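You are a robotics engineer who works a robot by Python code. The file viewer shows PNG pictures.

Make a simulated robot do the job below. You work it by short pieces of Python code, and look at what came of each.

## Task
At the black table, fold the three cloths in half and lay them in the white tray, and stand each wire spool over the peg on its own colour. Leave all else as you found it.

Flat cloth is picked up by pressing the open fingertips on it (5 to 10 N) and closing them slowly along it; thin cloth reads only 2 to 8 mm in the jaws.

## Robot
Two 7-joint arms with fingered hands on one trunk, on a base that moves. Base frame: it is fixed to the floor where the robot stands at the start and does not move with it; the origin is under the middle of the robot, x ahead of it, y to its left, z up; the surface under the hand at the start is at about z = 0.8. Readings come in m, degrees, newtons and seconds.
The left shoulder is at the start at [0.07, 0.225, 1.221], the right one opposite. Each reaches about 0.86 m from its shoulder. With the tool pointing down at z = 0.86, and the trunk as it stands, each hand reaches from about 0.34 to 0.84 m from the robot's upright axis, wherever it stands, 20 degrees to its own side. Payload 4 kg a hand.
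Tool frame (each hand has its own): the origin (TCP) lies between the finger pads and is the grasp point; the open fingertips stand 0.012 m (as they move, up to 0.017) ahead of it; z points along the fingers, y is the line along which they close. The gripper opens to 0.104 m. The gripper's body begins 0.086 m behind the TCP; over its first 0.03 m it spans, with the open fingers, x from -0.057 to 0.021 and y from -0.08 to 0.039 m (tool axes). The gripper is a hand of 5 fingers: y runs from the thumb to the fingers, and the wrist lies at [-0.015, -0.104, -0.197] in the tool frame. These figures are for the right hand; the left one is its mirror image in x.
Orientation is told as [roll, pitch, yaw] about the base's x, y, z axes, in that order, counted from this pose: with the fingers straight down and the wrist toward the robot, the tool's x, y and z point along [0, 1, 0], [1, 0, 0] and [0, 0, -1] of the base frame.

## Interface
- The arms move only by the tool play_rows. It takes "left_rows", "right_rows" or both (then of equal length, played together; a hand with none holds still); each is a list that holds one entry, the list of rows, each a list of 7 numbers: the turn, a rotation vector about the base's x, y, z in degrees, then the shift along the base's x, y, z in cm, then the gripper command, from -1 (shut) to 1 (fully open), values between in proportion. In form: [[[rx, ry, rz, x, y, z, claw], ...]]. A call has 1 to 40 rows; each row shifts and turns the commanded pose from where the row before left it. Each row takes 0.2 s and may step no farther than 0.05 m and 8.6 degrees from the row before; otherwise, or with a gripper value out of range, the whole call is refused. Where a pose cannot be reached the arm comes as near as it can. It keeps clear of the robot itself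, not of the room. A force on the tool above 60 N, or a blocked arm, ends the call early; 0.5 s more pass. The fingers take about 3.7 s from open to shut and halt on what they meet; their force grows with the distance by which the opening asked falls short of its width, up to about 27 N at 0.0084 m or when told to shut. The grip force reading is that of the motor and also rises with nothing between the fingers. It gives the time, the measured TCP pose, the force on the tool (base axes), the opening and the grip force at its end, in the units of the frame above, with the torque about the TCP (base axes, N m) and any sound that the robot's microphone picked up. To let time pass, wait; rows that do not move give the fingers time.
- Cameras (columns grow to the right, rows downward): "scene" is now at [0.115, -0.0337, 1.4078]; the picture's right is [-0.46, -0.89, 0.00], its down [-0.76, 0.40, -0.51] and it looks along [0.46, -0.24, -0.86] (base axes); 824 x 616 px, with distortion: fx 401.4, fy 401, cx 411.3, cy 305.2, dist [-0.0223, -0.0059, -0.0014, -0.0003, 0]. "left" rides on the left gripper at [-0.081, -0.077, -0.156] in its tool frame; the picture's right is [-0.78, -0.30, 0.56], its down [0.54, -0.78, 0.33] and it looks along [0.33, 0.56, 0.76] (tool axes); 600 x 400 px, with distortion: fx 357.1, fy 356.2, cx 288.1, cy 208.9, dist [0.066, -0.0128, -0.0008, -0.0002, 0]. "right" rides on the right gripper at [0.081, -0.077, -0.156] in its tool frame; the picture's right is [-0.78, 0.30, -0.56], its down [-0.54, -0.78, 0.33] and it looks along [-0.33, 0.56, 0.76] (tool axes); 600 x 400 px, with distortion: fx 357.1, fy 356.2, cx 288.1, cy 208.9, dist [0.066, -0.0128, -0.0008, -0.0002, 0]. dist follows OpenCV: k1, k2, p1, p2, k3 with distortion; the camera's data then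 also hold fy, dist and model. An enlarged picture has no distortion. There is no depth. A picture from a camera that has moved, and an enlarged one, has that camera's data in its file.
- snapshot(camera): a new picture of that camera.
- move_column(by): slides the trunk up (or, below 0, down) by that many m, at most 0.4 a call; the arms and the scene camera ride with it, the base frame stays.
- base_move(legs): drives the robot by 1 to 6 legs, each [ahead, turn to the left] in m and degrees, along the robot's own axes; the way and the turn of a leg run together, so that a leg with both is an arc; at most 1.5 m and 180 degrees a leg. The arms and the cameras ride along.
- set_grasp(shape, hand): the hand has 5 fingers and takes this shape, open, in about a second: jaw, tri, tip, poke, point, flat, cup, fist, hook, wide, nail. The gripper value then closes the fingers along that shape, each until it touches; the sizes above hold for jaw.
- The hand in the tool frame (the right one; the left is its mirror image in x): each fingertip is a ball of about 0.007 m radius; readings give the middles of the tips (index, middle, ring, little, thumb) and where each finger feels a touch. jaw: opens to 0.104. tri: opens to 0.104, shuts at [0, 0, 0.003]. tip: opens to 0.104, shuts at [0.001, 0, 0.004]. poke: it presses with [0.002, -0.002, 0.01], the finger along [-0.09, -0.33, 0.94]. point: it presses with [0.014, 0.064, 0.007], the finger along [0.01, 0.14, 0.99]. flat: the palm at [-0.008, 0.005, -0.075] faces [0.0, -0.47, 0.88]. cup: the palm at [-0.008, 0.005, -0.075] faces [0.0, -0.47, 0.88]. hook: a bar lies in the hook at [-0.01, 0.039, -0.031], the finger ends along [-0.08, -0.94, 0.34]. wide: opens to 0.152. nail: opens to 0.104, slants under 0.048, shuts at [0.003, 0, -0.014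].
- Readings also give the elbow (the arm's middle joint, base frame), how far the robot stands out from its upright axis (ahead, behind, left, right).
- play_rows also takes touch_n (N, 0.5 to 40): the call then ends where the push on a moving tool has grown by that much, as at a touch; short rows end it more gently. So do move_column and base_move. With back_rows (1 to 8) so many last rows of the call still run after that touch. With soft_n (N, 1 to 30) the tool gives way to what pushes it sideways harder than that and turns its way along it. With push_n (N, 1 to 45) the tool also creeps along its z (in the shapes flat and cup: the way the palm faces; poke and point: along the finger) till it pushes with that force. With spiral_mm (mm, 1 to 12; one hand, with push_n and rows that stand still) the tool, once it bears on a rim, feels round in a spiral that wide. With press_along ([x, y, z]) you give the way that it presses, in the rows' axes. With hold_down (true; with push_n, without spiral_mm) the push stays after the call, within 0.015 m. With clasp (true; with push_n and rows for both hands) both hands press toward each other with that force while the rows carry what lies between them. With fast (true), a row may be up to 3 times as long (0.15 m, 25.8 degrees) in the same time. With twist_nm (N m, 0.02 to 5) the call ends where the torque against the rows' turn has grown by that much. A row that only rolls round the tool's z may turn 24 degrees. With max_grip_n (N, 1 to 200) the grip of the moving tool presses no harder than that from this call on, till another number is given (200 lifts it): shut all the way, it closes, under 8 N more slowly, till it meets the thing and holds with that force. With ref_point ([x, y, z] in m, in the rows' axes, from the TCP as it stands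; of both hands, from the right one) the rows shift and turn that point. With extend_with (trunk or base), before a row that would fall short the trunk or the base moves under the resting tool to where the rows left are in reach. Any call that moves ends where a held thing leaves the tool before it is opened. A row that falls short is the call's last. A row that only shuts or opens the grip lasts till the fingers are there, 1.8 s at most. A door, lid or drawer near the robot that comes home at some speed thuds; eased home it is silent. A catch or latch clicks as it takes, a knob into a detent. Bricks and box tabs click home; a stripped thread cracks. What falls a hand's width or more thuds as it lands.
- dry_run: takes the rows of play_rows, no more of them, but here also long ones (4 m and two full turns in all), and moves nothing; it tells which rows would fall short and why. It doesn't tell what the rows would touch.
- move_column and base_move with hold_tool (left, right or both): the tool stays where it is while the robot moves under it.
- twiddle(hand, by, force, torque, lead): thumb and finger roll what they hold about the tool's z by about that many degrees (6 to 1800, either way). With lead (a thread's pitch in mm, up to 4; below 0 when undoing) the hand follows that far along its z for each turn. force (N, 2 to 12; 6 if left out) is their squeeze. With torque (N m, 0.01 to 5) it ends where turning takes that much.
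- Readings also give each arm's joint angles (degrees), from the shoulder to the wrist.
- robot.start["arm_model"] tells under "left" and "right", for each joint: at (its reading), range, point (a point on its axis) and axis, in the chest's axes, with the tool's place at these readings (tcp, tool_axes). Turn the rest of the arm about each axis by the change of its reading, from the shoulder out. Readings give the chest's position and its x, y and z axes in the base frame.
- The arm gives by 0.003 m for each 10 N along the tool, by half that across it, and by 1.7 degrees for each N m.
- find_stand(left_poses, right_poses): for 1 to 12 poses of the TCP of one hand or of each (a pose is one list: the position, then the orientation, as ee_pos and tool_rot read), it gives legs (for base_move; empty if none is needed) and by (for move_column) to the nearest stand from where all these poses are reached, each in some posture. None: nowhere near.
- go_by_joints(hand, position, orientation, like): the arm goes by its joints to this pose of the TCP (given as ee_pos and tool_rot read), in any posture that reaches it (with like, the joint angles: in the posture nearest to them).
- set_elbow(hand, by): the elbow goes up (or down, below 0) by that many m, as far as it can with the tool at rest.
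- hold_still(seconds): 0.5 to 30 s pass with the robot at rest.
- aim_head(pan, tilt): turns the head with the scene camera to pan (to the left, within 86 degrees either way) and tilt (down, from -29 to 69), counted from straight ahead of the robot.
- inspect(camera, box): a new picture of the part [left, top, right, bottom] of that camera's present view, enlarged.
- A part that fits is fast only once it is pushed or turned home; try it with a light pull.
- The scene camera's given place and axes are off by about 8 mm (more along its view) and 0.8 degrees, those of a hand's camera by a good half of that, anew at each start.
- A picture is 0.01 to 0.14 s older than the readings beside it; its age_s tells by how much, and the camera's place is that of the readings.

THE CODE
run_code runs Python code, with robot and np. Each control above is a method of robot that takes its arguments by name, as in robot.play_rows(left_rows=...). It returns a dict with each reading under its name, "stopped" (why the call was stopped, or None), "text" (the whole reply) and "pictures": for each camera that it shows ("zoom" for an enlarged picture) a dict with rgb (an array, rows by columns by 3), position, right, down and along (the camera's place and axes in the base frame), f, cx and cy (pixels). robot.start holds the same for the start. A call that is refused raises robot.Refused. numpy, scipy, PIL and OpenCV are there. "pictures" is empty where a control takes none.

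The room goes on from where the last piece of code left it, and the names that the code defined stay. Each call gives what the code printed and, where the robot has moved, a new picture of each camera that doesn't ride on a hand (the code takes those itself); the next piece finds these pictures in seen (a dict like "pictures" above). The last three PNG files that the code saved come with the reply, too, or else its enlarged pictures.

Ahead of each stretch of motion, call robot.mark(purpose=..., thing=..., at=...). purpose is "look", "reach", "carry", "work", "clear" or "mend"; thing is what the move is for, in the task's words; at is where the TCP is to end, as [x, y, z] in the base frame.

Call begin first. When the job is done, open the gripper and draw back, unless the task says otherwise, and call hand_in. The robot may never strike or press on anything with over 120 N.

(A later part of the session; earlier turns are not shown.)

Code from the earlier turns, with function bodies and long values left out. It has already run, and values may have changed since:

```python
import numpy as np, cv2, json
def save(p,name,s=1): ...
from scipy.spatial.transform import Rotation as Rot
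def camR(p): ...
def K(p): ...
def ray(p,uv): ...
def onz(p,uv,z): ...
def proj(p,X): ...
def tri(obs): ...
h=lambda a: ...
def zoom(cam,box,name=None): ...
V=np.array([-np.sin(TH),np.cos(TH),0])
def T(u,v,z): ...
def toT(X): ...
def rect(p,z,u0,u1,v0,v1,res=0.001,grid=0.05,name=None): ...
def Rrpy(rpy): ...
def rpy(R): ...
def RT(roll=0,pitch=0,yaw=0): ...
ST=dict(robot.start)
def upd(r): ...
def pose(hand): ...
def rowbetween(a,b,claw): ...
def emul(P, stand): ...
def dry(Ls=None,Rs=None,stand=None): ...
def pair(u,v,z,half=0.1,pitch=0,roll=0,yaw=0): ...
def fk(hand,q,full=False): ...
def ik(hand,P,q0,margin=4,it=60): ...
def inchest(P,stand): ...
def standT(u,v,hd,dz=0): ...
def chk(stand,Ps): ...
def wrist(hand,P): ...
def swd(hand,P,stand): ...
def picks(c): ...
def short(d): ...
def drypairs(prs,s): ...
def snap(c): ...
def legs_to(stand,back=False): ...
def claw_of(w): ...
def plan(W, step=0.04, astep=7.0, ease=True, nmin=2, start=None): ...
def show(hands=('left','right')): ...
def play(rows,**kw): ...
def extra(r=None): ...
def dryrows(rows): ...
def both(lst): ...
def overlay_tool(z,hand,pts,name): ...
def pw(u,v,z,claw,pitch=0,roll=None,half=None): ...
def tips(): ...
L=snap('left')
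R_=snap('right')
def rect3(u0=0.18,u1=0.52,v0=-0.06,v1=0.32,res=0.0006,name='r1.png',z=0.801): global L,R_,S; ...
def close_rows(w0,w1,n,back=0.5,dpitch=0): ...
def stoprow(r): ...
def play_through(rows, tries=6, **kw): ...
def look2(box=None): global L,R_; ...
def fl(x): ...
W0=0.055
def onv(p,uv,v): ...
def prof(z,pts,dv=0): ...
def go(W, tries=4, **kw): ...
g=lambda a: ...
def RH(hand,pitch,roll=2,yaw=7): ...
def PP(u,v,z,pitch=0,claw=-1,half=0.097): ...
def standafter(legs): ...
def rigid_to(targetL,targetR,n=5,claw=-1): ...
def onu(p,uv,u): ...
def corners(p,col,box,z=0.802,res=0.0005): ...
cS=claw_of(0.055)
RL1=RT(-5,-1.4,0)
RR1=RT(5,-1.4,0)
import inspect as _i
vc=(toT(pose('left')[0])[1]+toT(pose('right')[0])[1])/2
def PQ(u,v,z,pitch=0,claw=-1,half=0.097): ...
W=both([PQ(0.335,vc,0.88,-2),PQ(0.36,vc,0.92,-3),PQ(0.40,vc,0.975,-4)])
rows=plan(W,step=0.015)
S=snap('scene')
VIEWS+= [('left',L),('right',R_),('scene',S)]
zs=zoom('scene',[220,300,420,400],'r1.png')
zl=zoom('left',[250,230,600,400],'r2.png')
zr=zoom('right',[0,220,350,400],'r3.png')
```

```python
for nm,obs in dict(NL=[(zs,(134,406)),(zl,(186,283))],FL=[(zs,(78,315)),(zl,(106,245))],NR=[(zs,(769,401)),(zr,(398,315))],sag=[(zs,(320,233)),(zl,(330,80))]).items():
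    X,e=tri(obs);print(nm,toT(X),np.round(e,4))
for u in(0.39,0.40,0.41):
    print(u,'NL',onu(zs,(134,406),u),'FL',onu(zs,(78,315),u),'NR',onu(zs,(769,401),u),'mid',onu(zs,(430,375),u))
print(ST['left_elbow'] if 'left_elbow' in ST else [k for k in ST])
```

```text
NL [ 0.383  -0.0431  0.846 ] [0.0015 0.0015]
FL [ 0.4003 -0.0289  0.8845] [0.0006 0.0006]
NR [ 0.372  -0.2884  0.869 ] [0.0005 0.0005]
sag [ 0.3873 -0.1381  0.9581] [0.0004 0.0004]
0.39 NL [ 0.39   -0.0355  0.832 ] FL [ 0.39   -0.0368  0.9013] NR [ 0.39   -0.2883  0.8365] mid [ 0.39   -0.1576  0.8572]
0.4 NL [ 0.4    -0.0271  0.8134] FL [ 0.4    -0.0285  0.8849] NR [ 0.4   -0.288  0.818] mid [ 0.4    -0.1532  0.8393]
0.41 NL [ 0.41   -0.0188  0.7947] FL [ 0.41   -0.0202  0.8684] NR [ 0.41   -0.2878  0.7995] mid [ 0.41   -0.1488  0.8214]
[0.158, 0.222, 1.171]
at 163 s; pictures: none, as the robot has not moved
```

```python
def RP(hand,pitch,roll=5):
    s=-1 if hand=='left' else 1
    return Rot.from_rotvec(V*np.radians(pitch)).as_matrix()@RT(s*roll,0,0)
def P2(uL,zL,uR,zR,v,pitch,claw=-1,d=0.194):
    half=0.5*np.sqrt(d*d-(uL-uR)**2-(zL-zR)**2)
    return (T(uL,v+half,zL),RP('left',pitch),claw),(T(uR,v-half,zR),RP('right',pitch),claw)
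gv=-0.444
Wc=both([P2(0.47,1.0,0.47,0.998,-0.27,-7),P2(0.57,1.005,0.57,0.995,-0.40,-11),P2(0.66,0.992,0.66,0.975,-0.44,-14),P2(0.725,0.962,0.725,0.942,gv,-16)])
rows=plan(Wc,step=0.022);print(len(rows['left']),dryrows(rows))
lay=[P2(0.724,0.942,0.724,0.922,gv,-16),P2(0.718,0.922,0.716,0.91,gv,-16),P2(0.703,0.895,0.698,0.893,gv,-16),P2(0.67,0.862,0.662,0.864,gv,-16),P2(0.64,0.84,0.625,0.841,gv,-16),P2(0.622,0.829,0.603,0.829,gv,-16)]
r2=plan(both([(a,b) for a,b in zip(Wc['left'],Wc['right'])]+lay),step=0.025);print(len(r2['left']),dryrows(r2))
```

```text
24 {'every row is in reach': ''}
29 {'every row is in reach': ''}
at 163 s; pictures: scene
```

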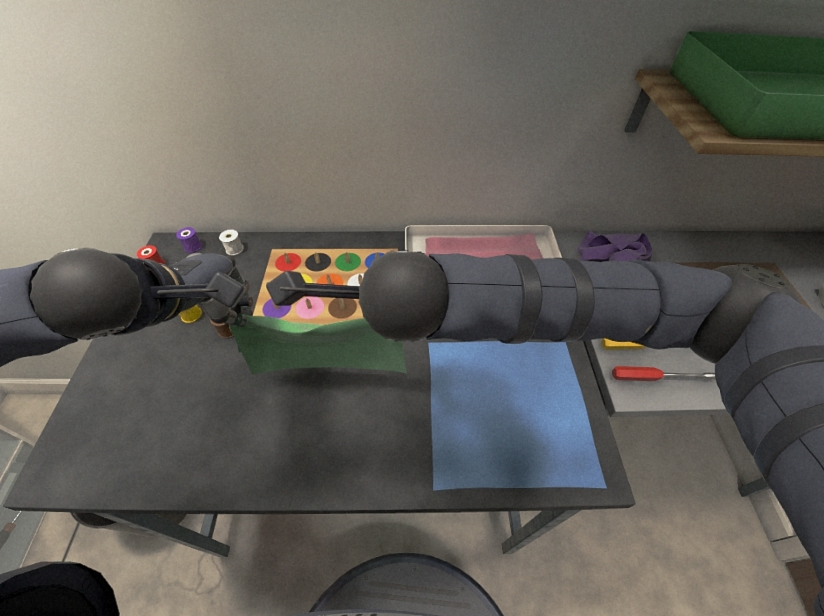

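```python
robot.mark(purpose='carry',thing='green cloth',at=[float(x) for x in T(0.725,gv,0.952)])
r=play(rows);show()
S=snap('scene');look2([380,170,620,340])
```

```text
t 168.4 stopped: None
  left uvz [ 0.7248 -0.3481  0.9625] rpy [ -4.9 -16.   -0.2] F [1.2, -0.1, 0.3] w 0.0043 gf 17.8 q [70.9, 3.8, -69.2, 50.6, 21.9, -55.5, 61.2]
  right uvz [ 0.725  -0.5408  0.9428] rpy [  4.9 -16.5   0. ] F [-1.6, -0.7, 2.7] w 0.0042 gf 18.1 q [73.4, 25.7, -79.1, 54.0, 50.2, -34.4, 38.1]
at 169 s; pictures: scene, r2.png, r3.png
```

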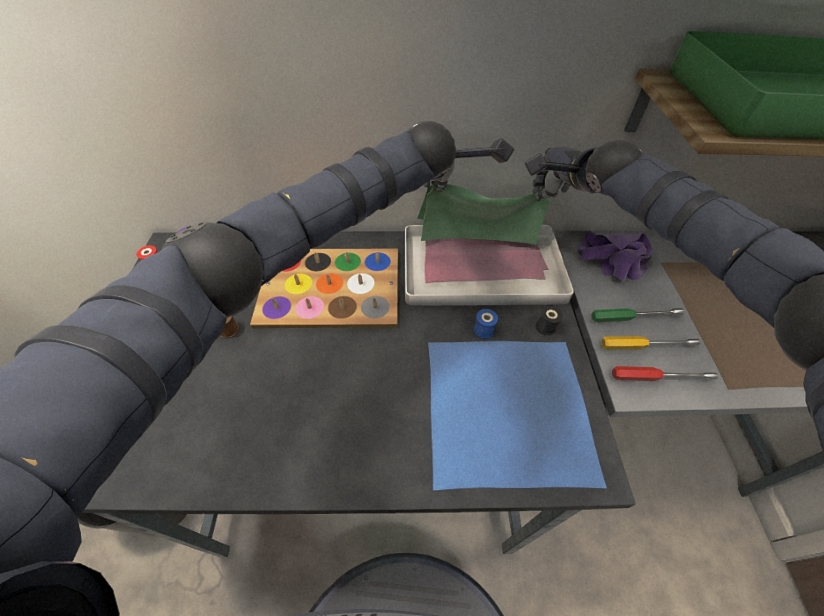

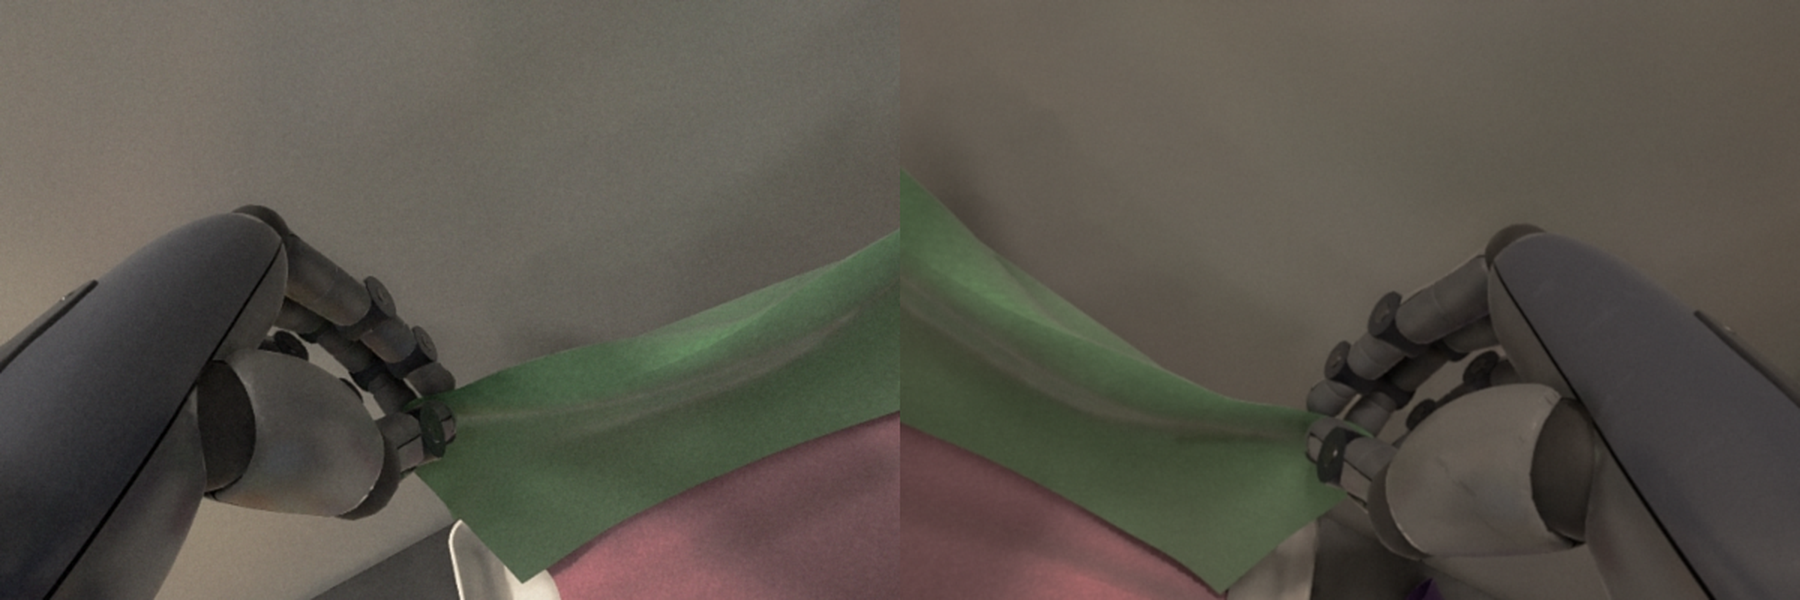

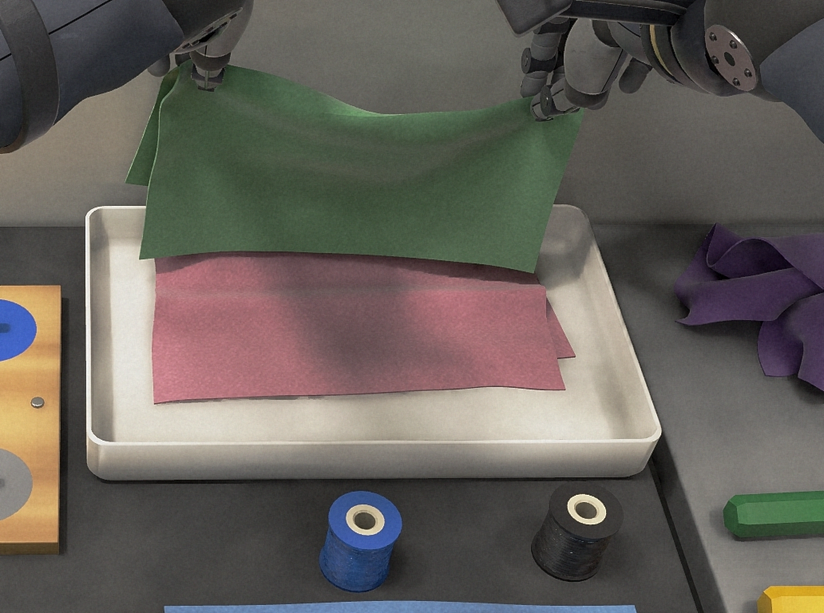

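```python
VIEWS+= [('left',L),('right',R_),('scene',S)]
zs=zoom('scene',[380,170,620,340])
for nm,obs in dict(NL=[(zs,(139,260)),(L,(524/1.5,583/1.5))],NR=[(zs,(534,273)),(R_,((1222-900)/1.5,593/1.5))]).items():
    X,e=tri(obs);print(nm,toT(X),np.round(e,4))
for u in(0.72,0.73,0.74,0.75):
    print(u,'NL',onu(zs,(139,260),u),'FL',onu(zs,(125,183),u),'NR',onu(zs,(534,273),u),'mid',onu(zs,(330,252),u))
for nm,uv in dict(rimFL=(88,208),rimFR=(585,207),rimNL=(90,440),rimNR=(660,437)).items(): print(nm,toT(onz(zs,uv,0.83)) if np.abs(onz(zs,uv,0.83)[2]-0.83)<1e-6 else onz(zs,uv,0.83))
```

```text
NL [ 0.7136 -0.3142  0.8271] [0.0024 0.0024]
NR [ 0.7071 -0.5643  0.8201] [0.0004 0.0004]
0.72 NL [ 0.72   -0.3162  0.819 ] FL [ 0.72   -0.3067  0.8811] NR [ 0.72   -0.5694  0.8079] mid [ 0.72   -0.4364  0.8258]
0.73 NL [ 0.73   -0.3165  0.8097] FL [ 0.73   -0.3068  0.8728] NR [ 0.73   -0.5737  0.7984] mid [ 0.73   -0.4386  0.8167]
0.74 NL [ 0.74   -0.3168  0.8004] FL [ 0.74   -0.307   0.8644] NR [ 0.74   -0.5779  0.789 ] mid [ 0.74   -0.4408  0.8075]
0.75 NL [ 0.75   -0.3171  0.7911] FL [ 0.75   -0.3071  0.8561] NR [ 0.75   -0.5822  0.7795] mid [ 0.75   -0.443   0.7983]
rimFL [ 0.7567 -0.2836  0.83  ]
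rimFR [ 0.7579 -0.6041  0.83  ]
rimNL [ 0.5627 -0.2865  0.83  ]
rimNR [ 0.5651 -0.6046  0.83  ]
at 169 s; pictures: 394_zoom.png
```

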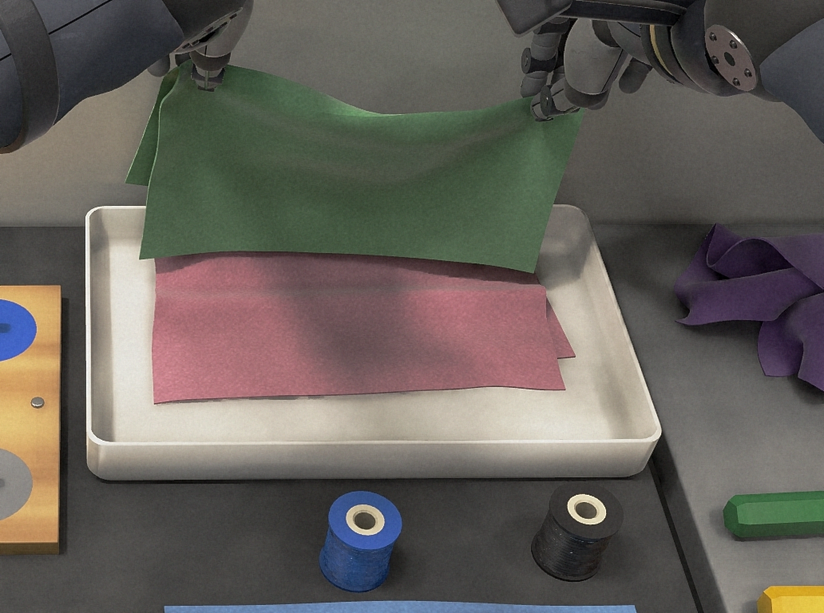

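```python
gv=-0.446
lay=[P2(0.724,0.946,0.724,0.933,gv,-16),P2(0.718,0.925,0.716,0.919,gv,-16),P2(0.705,0.90,0.698,0.899,gv,-16),P2(0.675,0.868,0.662,0.868,gv,-16),P2(0.648,0.846,0.631,0.846,gv,-16)]
rows=plan(both(lay),step=0.011);print(len(rows['left']),dryrows(rows))
robot.mark(purpose='work',thing='green cloth',at=[float(x) for x in T(0.612,gv,0.83)])
r=play(rows);show()
S=snap('scene');look2([380,190,620,360])
```

```text
16 {'every row is in reach': ''}
t 172.7 stopped: None
  left uvz [ 0.6483 -0.3489  0.8455] rpy [ -4.9 -16.   -0.1] F [1.1, 0.4, 0.9] w 0.0043 gf 18.2 q [56.8, 9.0, -74.0, 64.5, 7.1, -57.0, 76.2]
  right uvz [ 0.6314 -0.5427  0.8467] rpy [  5.  -16.1   0.5] F [0.5, -0.7, 2.2] w 0.0042 gf 18.3 q [57.8, 36.8, -76.2, 75.5, 26.3, -34.8, 58.3]
at 173 s; pictures: scene, r2.png, r3.png
```

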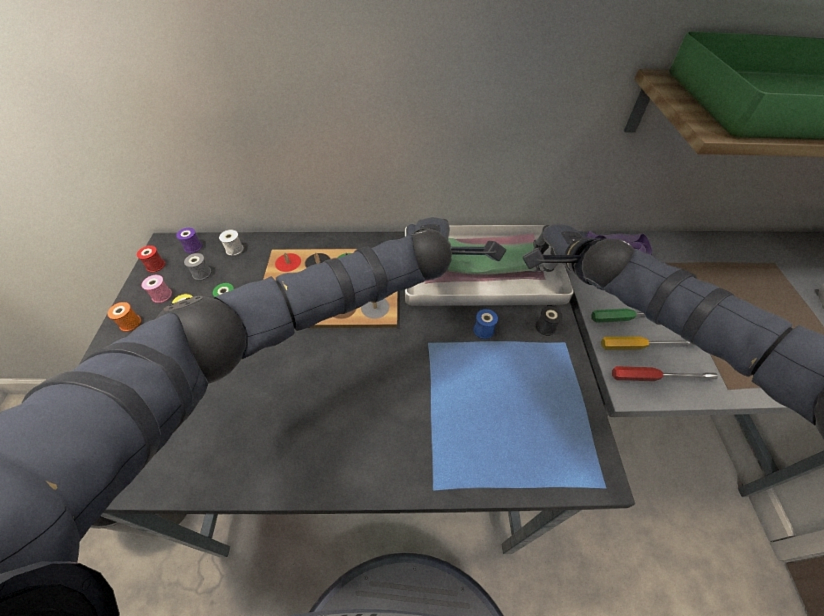

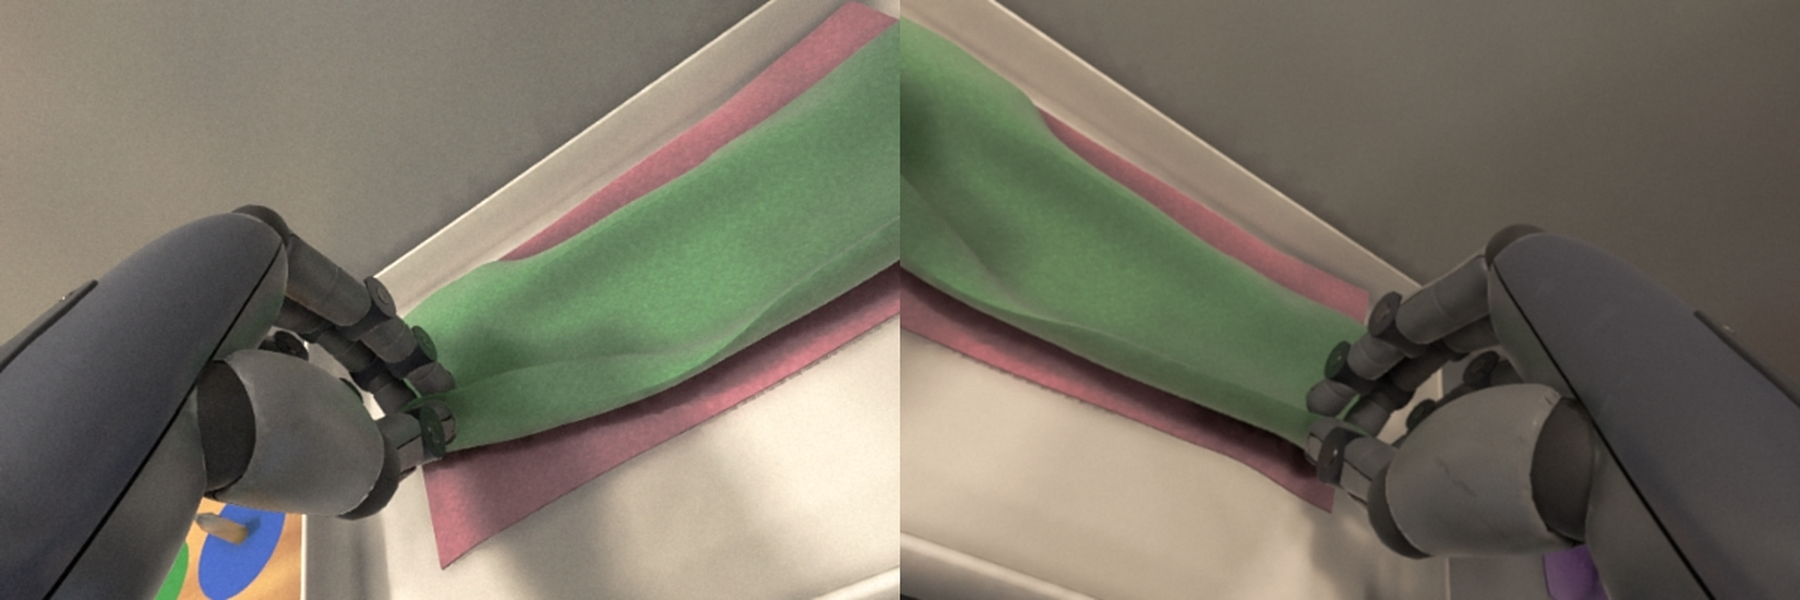

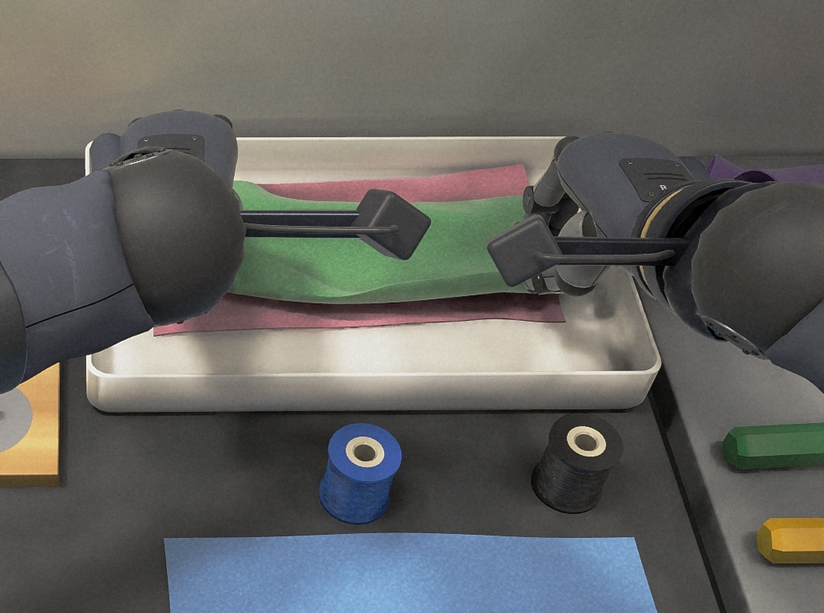

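```python
zl=zoom('left',[250,110,480,300],'r1.png')
zr=zoom('right',[0,0,330,220],'r2.png')
rect(S,0.815,0.55,0.78,-0.62,-0.27,res=0.0004,name='r3.png');
```

```text
at 173 s; pictures: r1.png, r2.png, r3.png
```

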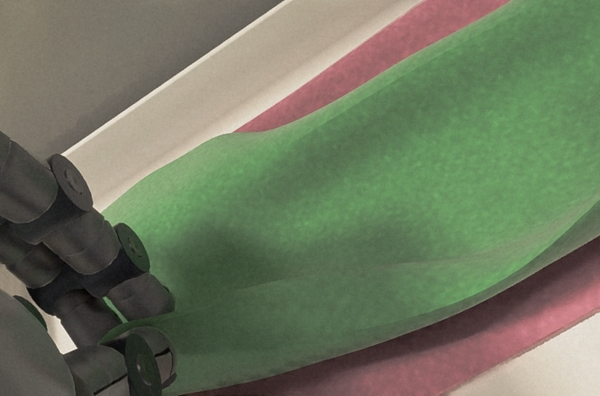

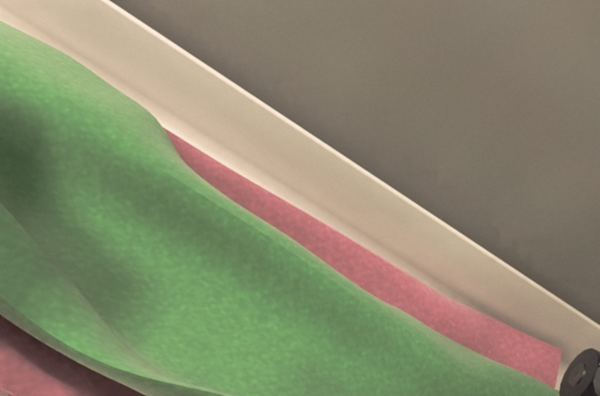

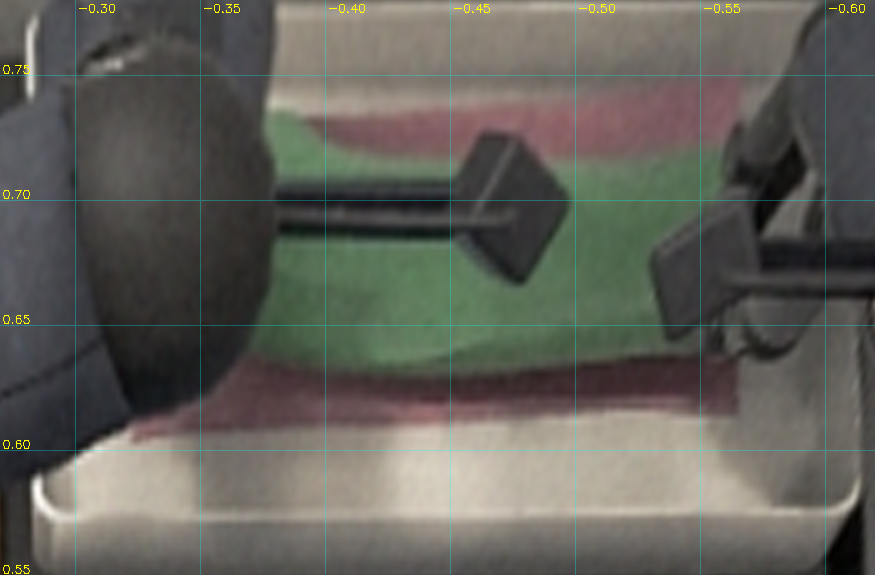

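```python
lay=[P2(0.632,0.838,0.614,0.838,gv,-16),P2(0.616,0.831,0.600,0.831,gv,-16)]
rows=plan(both(lay),step=0.008);print(len(rows['left']),dryrows(rows))
r=play(rows);show()
S=snap('scene');look2([380,190,620,360])
```

```text
7 {'every row is in reach': ''}
t 174.6 stopped: None
  left uvz [ 0.6161 -0.3498  0.8305] rpy [ -5.2 -16.    0.3] F [1.4, 0.8, 0.3] w 0.0043 gf 17.9 q [53.9, 11.2, -75.8, 71.4, 3.8, -60.8, 80.5]
  right uvz [ 0.6001 -0.542   0.8296] rpy [  5.5 -16.   -0.1] F [0.1, -0.8, 2.0] w 0.0042 gf 18.4 q [53.6, 40.1, -75.4, 81.9, 19.9, -36.2, 64.3]
at 175 s; pictures: scene, r2.png, r3.png
```

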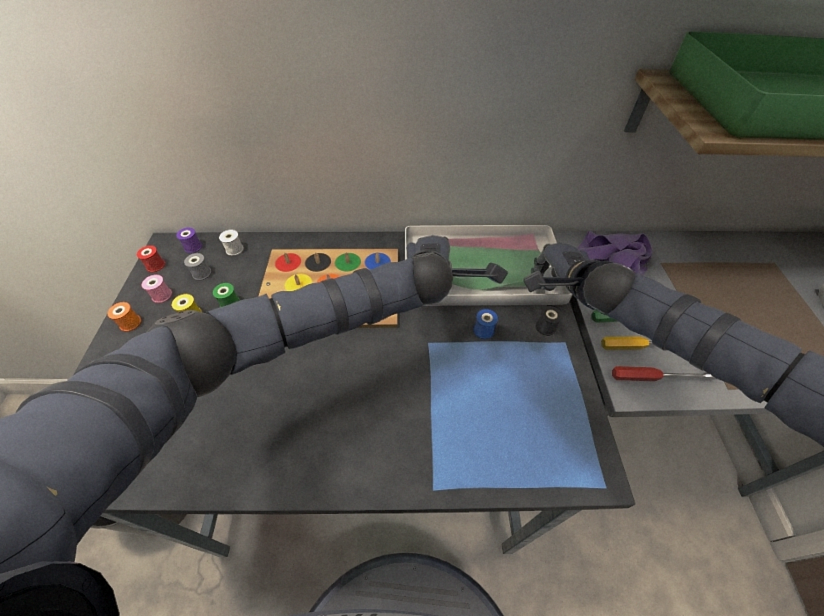

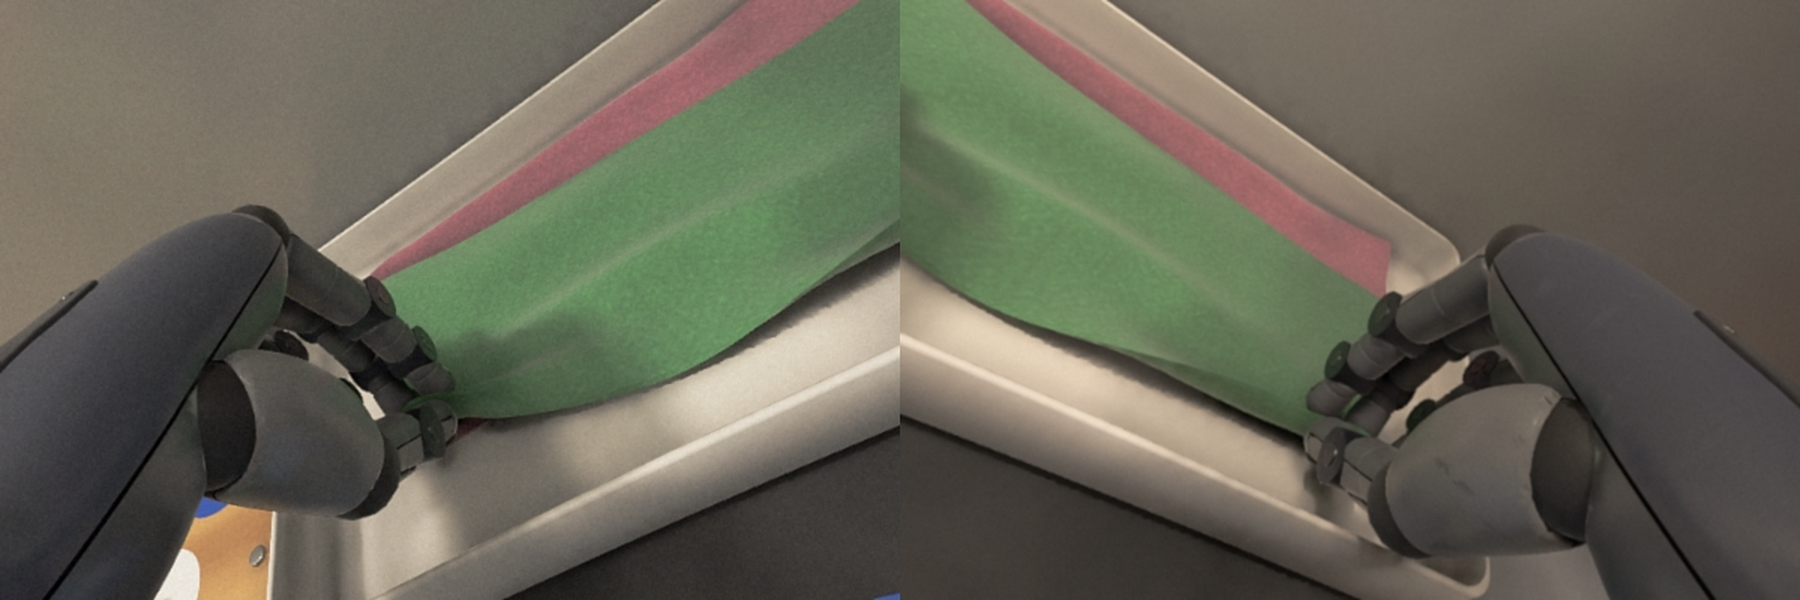

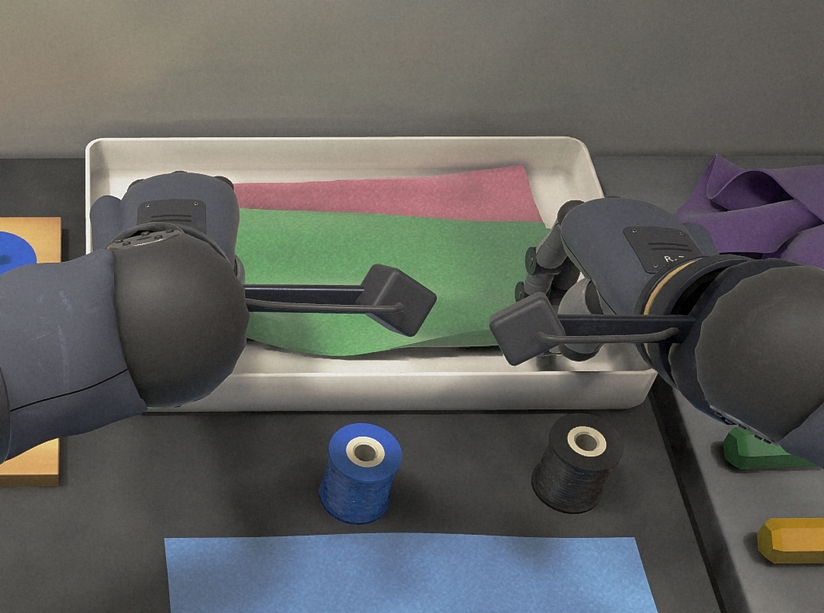

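```python
robot.mark(purpose='clear',thing='green cloth',at=[float(x) for x in T(0.57,gv,0.92)])
rel=[P2(0.613,0.831,0.598,0.831,gv,-16,claw_of(0.012)),P2(0.610,0.833,0.596,0.833,gv,-16,claw_of(0.022))]
rows={hd:[] for hd in('left','right')}
prev={hd:pose(hd) for hd in rows}
for a in rel:
    for hd,b in zip(('left','right'),a):
        rows[hd].append(rowbetween(prev[hd],b[:2],float(b[2])));prev[hd]=b[:2]
        rows[hd].append([0,0,0,0,0,0,float(b[2])])
r=play_through(rows);show()
r=go(both([P2(0.611,0.85,0.598,0.85,gv,-14,claw_of(0.028)),P2(0.60,0.885,0.592,0.885,gv,-11,claw_of(0.034)),P2(0.565,0.915,0.565,0.915,gv,-8,claw_of(0.04))]),step=0.015);show()
S=snap('scene');look2([380,190,620,360])
```

```text
t 175.8 stopped: None
  left uvz [ 0.6099 -0.3487  0.833 ] rpy [ -5.2 -16.    0.3] F [1.2, 0.3, -0.1] w 0.0214 gf 0.1 q [53.6, 12.0, -75.7, 73.5, 3.6, -62.1, 80.7]
  right uvz [ 0.5966 -0.5429  0.8346] rpy [  4.6 -16.   -0.1] F [3.2, -1.1, 1.9] w 0.0226 gf 0.1 q [53.7, 40.7, -75.2, 83.6, 19.4, -38.0, 64.4]
t 178.1 stopped: None
  left uvz [ 0.5653 -0.349   0.9149] rpy [-4.9 -8.2 -0.3] F [0.9, -0.7, 0.6] w 0.0388 gf 0.1 q [58.9, 15.4, -71.0, 89.1, 18.2, -79.0, 73.7]
  right uvz [ 0.5641 -0.5429  0.9136] rpy [ 5. -8.  0.] F [-0.7, 0.1, -0.1] w 0.039 gf 0.1 q [64.5, 47.0, -77.2, 95.7, 39.6, -51.5, 56.5]
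at 178 s; pictures: scene, r2.png, r3.png
```

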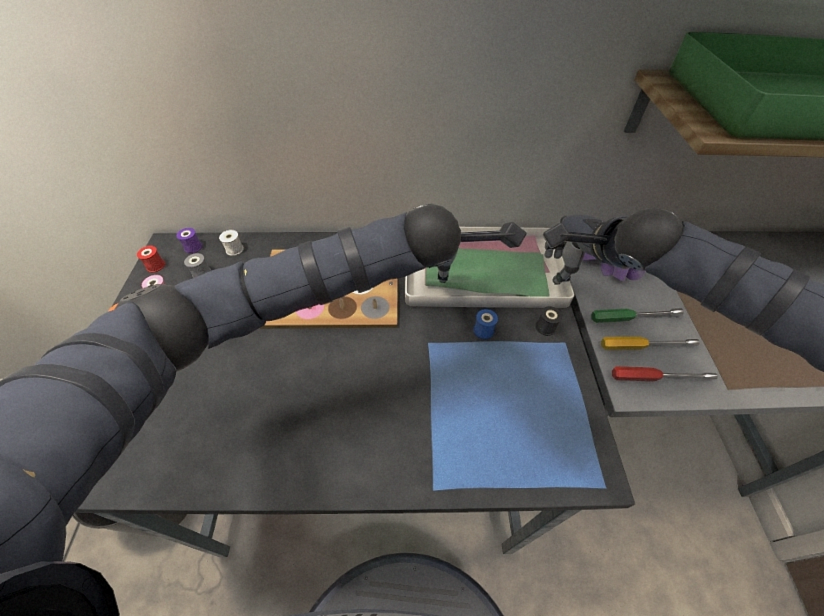

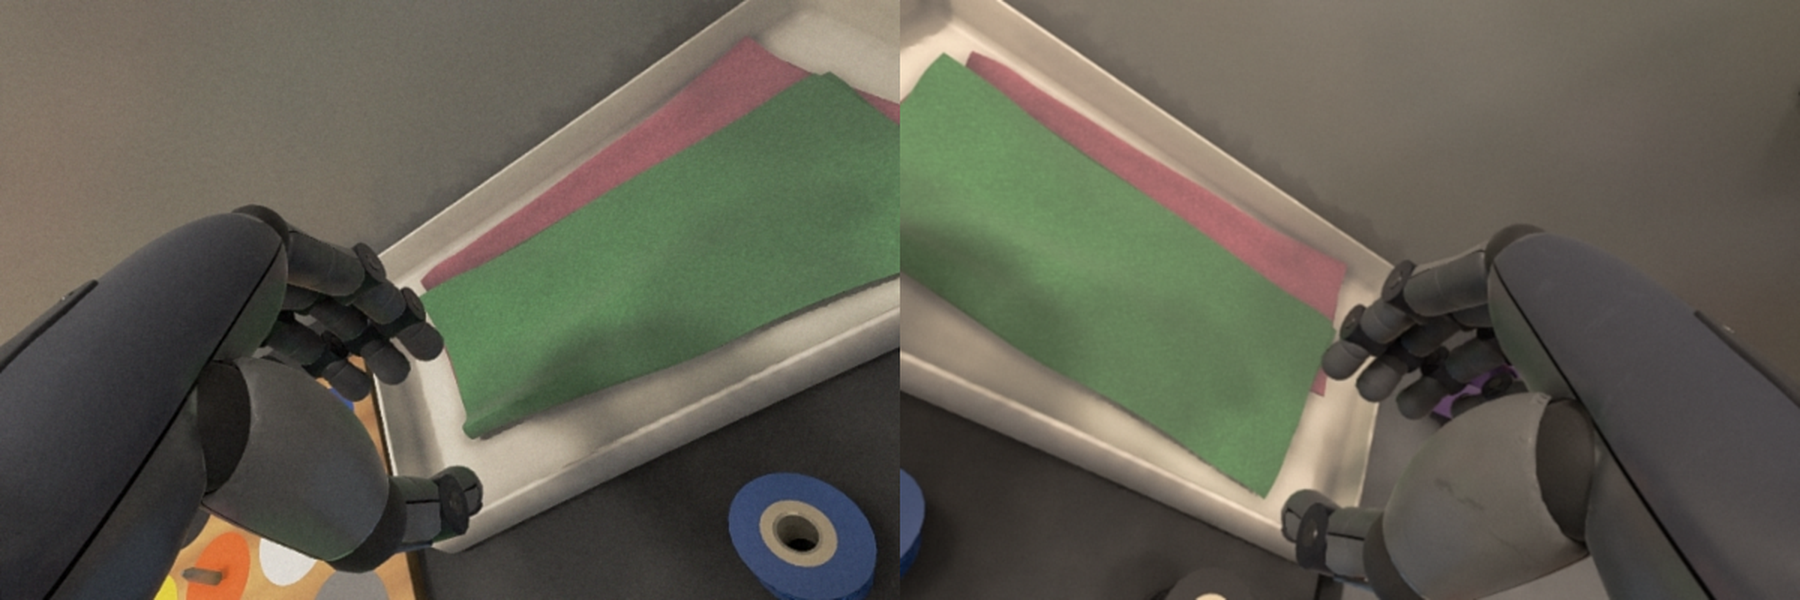

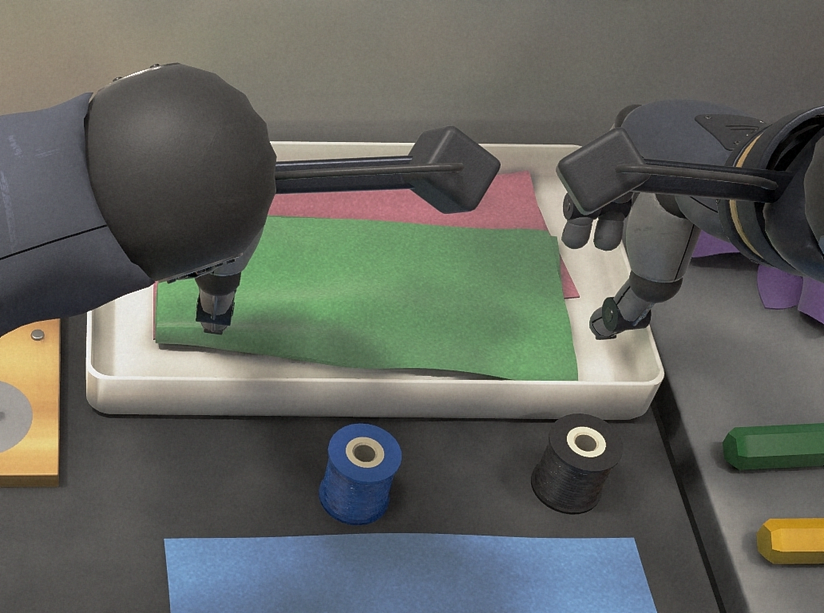

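```python
VIEWS+= [('left',L),('right',R_),('scene',S)]
zl=zoom('left',[260,170,440,310],'r1.png')
rect3(0.54,0.78,-0.62,-0.27,res=0.0006,name='r2.png',z=0.812)
zr=zoom('right',[0,10,150,130],'r3.png')
for p in(L,R_): print(corners(p,'green',(0.54,0.78,-0.62,-0.27),z=0.812))
```

```text
{'FL': (np.float64(0.7215), np.float64(-0.3175)), 'FR': (np.float64(0.7025), np.float64(-0.5665)), 'NL': (np.float64(0.611), np.float64(-0.319)), 'NR': (np.float64(0.5845), np.float64(-0.522))}
{'FL': (np.float64(0.7145), np.float64(-0.315)), 'FR': (np.float64(0.686), np.float64(-0.565)), 'NL': (np.float64(0.615), np.float64(-0.363)), 'NR': (np.float64(0.5715), np.float64(-0.565))}
at 178 s; pictures: r1.png, r2.png, r3.png
```

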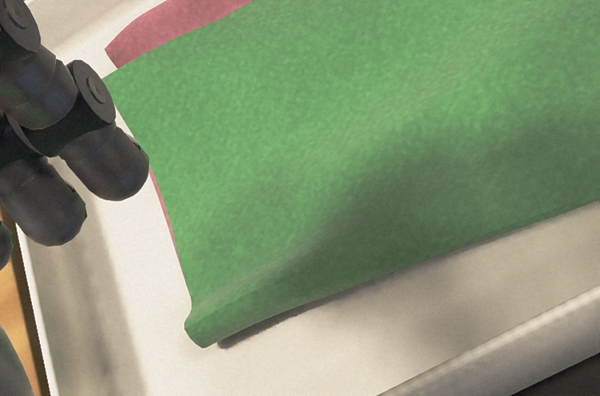

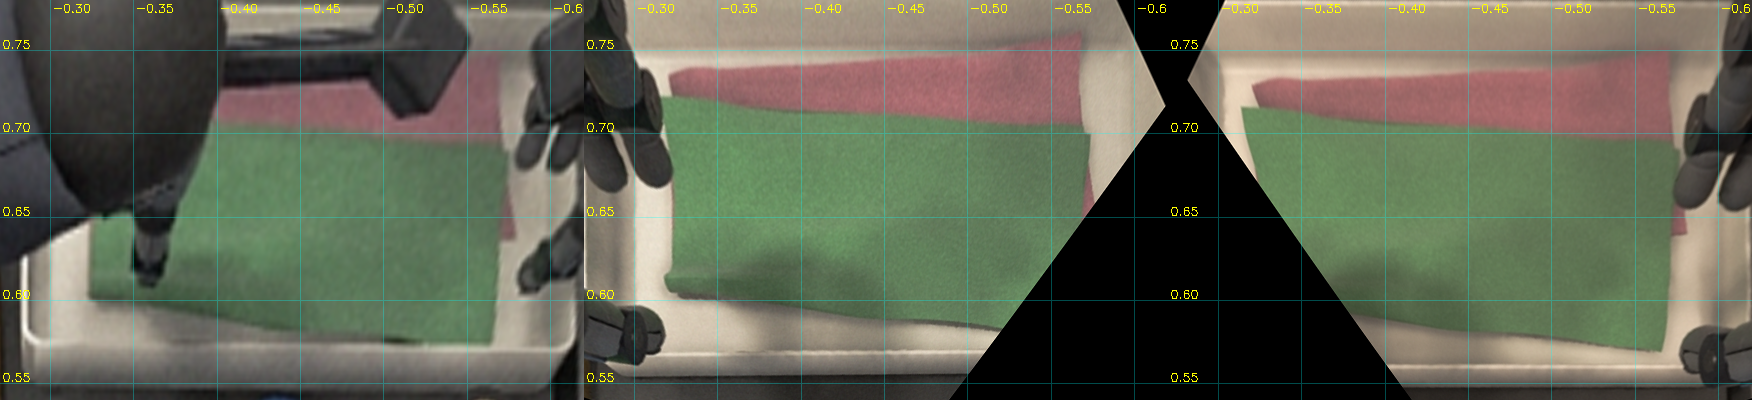

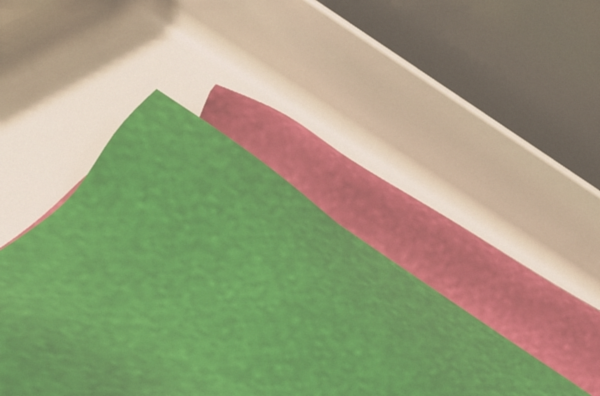

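```python
print(W0,cS,claw_of(0.055),rpy(RL1),rpy(RR1))
bu=0.333;bv=-0.452
W=both([P2(0.47,0.915,0.47,0.915,-0.448,-5,claw_of(0.048),0.196),((T(0.37,bv+0.099,0.88),RL1,cS),(T(0.37,bv-0.099,0.88),RR1,cS)),((T(bu,bv+0.099,0.832),RL1,cS),(T(bu,bv-0.099,0.832),RR1,cS))])
rows=plan(W,step=0.03);print(len(rows['left']),dryrows(rows))
```

```text
0.055 0.05769230769230771 0.05769230769230771 [-5.  -1.4 -6.7] [ 5.  -1.4 -6.7]
11 {'every row is in reach': ''}
at 178 s; pictures: scene
```

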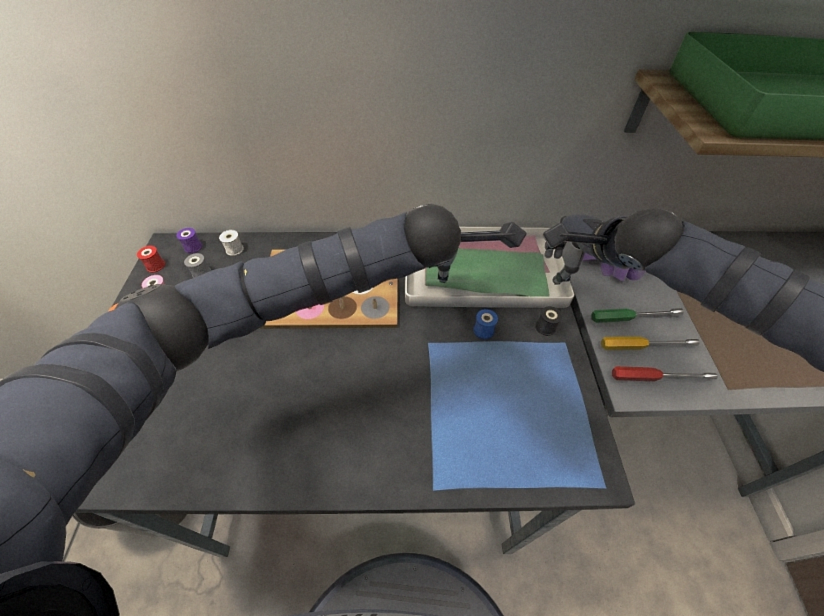

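```python
robot.mark(purpose='reach',thing='blue cloth',at=[float(x) for x in T(bu,bv,0.8165)])
r=go(W,step=0.03);show()
rect3(0.19,0.54,-0.62,-0.29,res=0.0006,name='r1.png');look2()
VIEWS+= [('left',L),('right',R_),('scene',S)]
for p in(L,R_,S): print({k:tuple(float(x) for x in v) for k,v in corners(p,'blue',(0.19,0.485,-0.62,-0.29)).items()})
```

```text
t 180.7 stopped: None
  left uvz [ 0.3329 -0.3533  0.8328] rpy [-5.  -1.3  0.1] F [0.9, 0.0, 1.1] w 0.0539 gf 0.0 q [42.5, 17.2, -85.8, 117.3, 5.3, -99.5, 93.9]
  right uvz [ 0.3325 -0.5511  0.8329] rpy [ 5.  -1.2  0. ] F [0.8, -0.5, 1.4] w 0.0542 gf 0.1 q [42.7, 69.0, -81.7, 130.1, 15.6, -55.2, 78.6]
{'FL': (0.477, -0.324), 'FR': (0.4835, -0.506), 'NL': (0.2795, -0.329), 'NR': (0.2435, -0.4425)}
{'FL': (0.4745, -0.3905), 'FR': (0.4745, -0.579), 'NL': (0.2475, -0.4675), 'NR': (0.2785, -0.5675)}
{'FL': (0.4725, -0.327), 'FR': (0.4725, -0.575), 'NL': (0.222, -0.3295), 'NR': (0.2235, -0.578)}
at 181 s; pictures: scene, r1.png, r2.png
```

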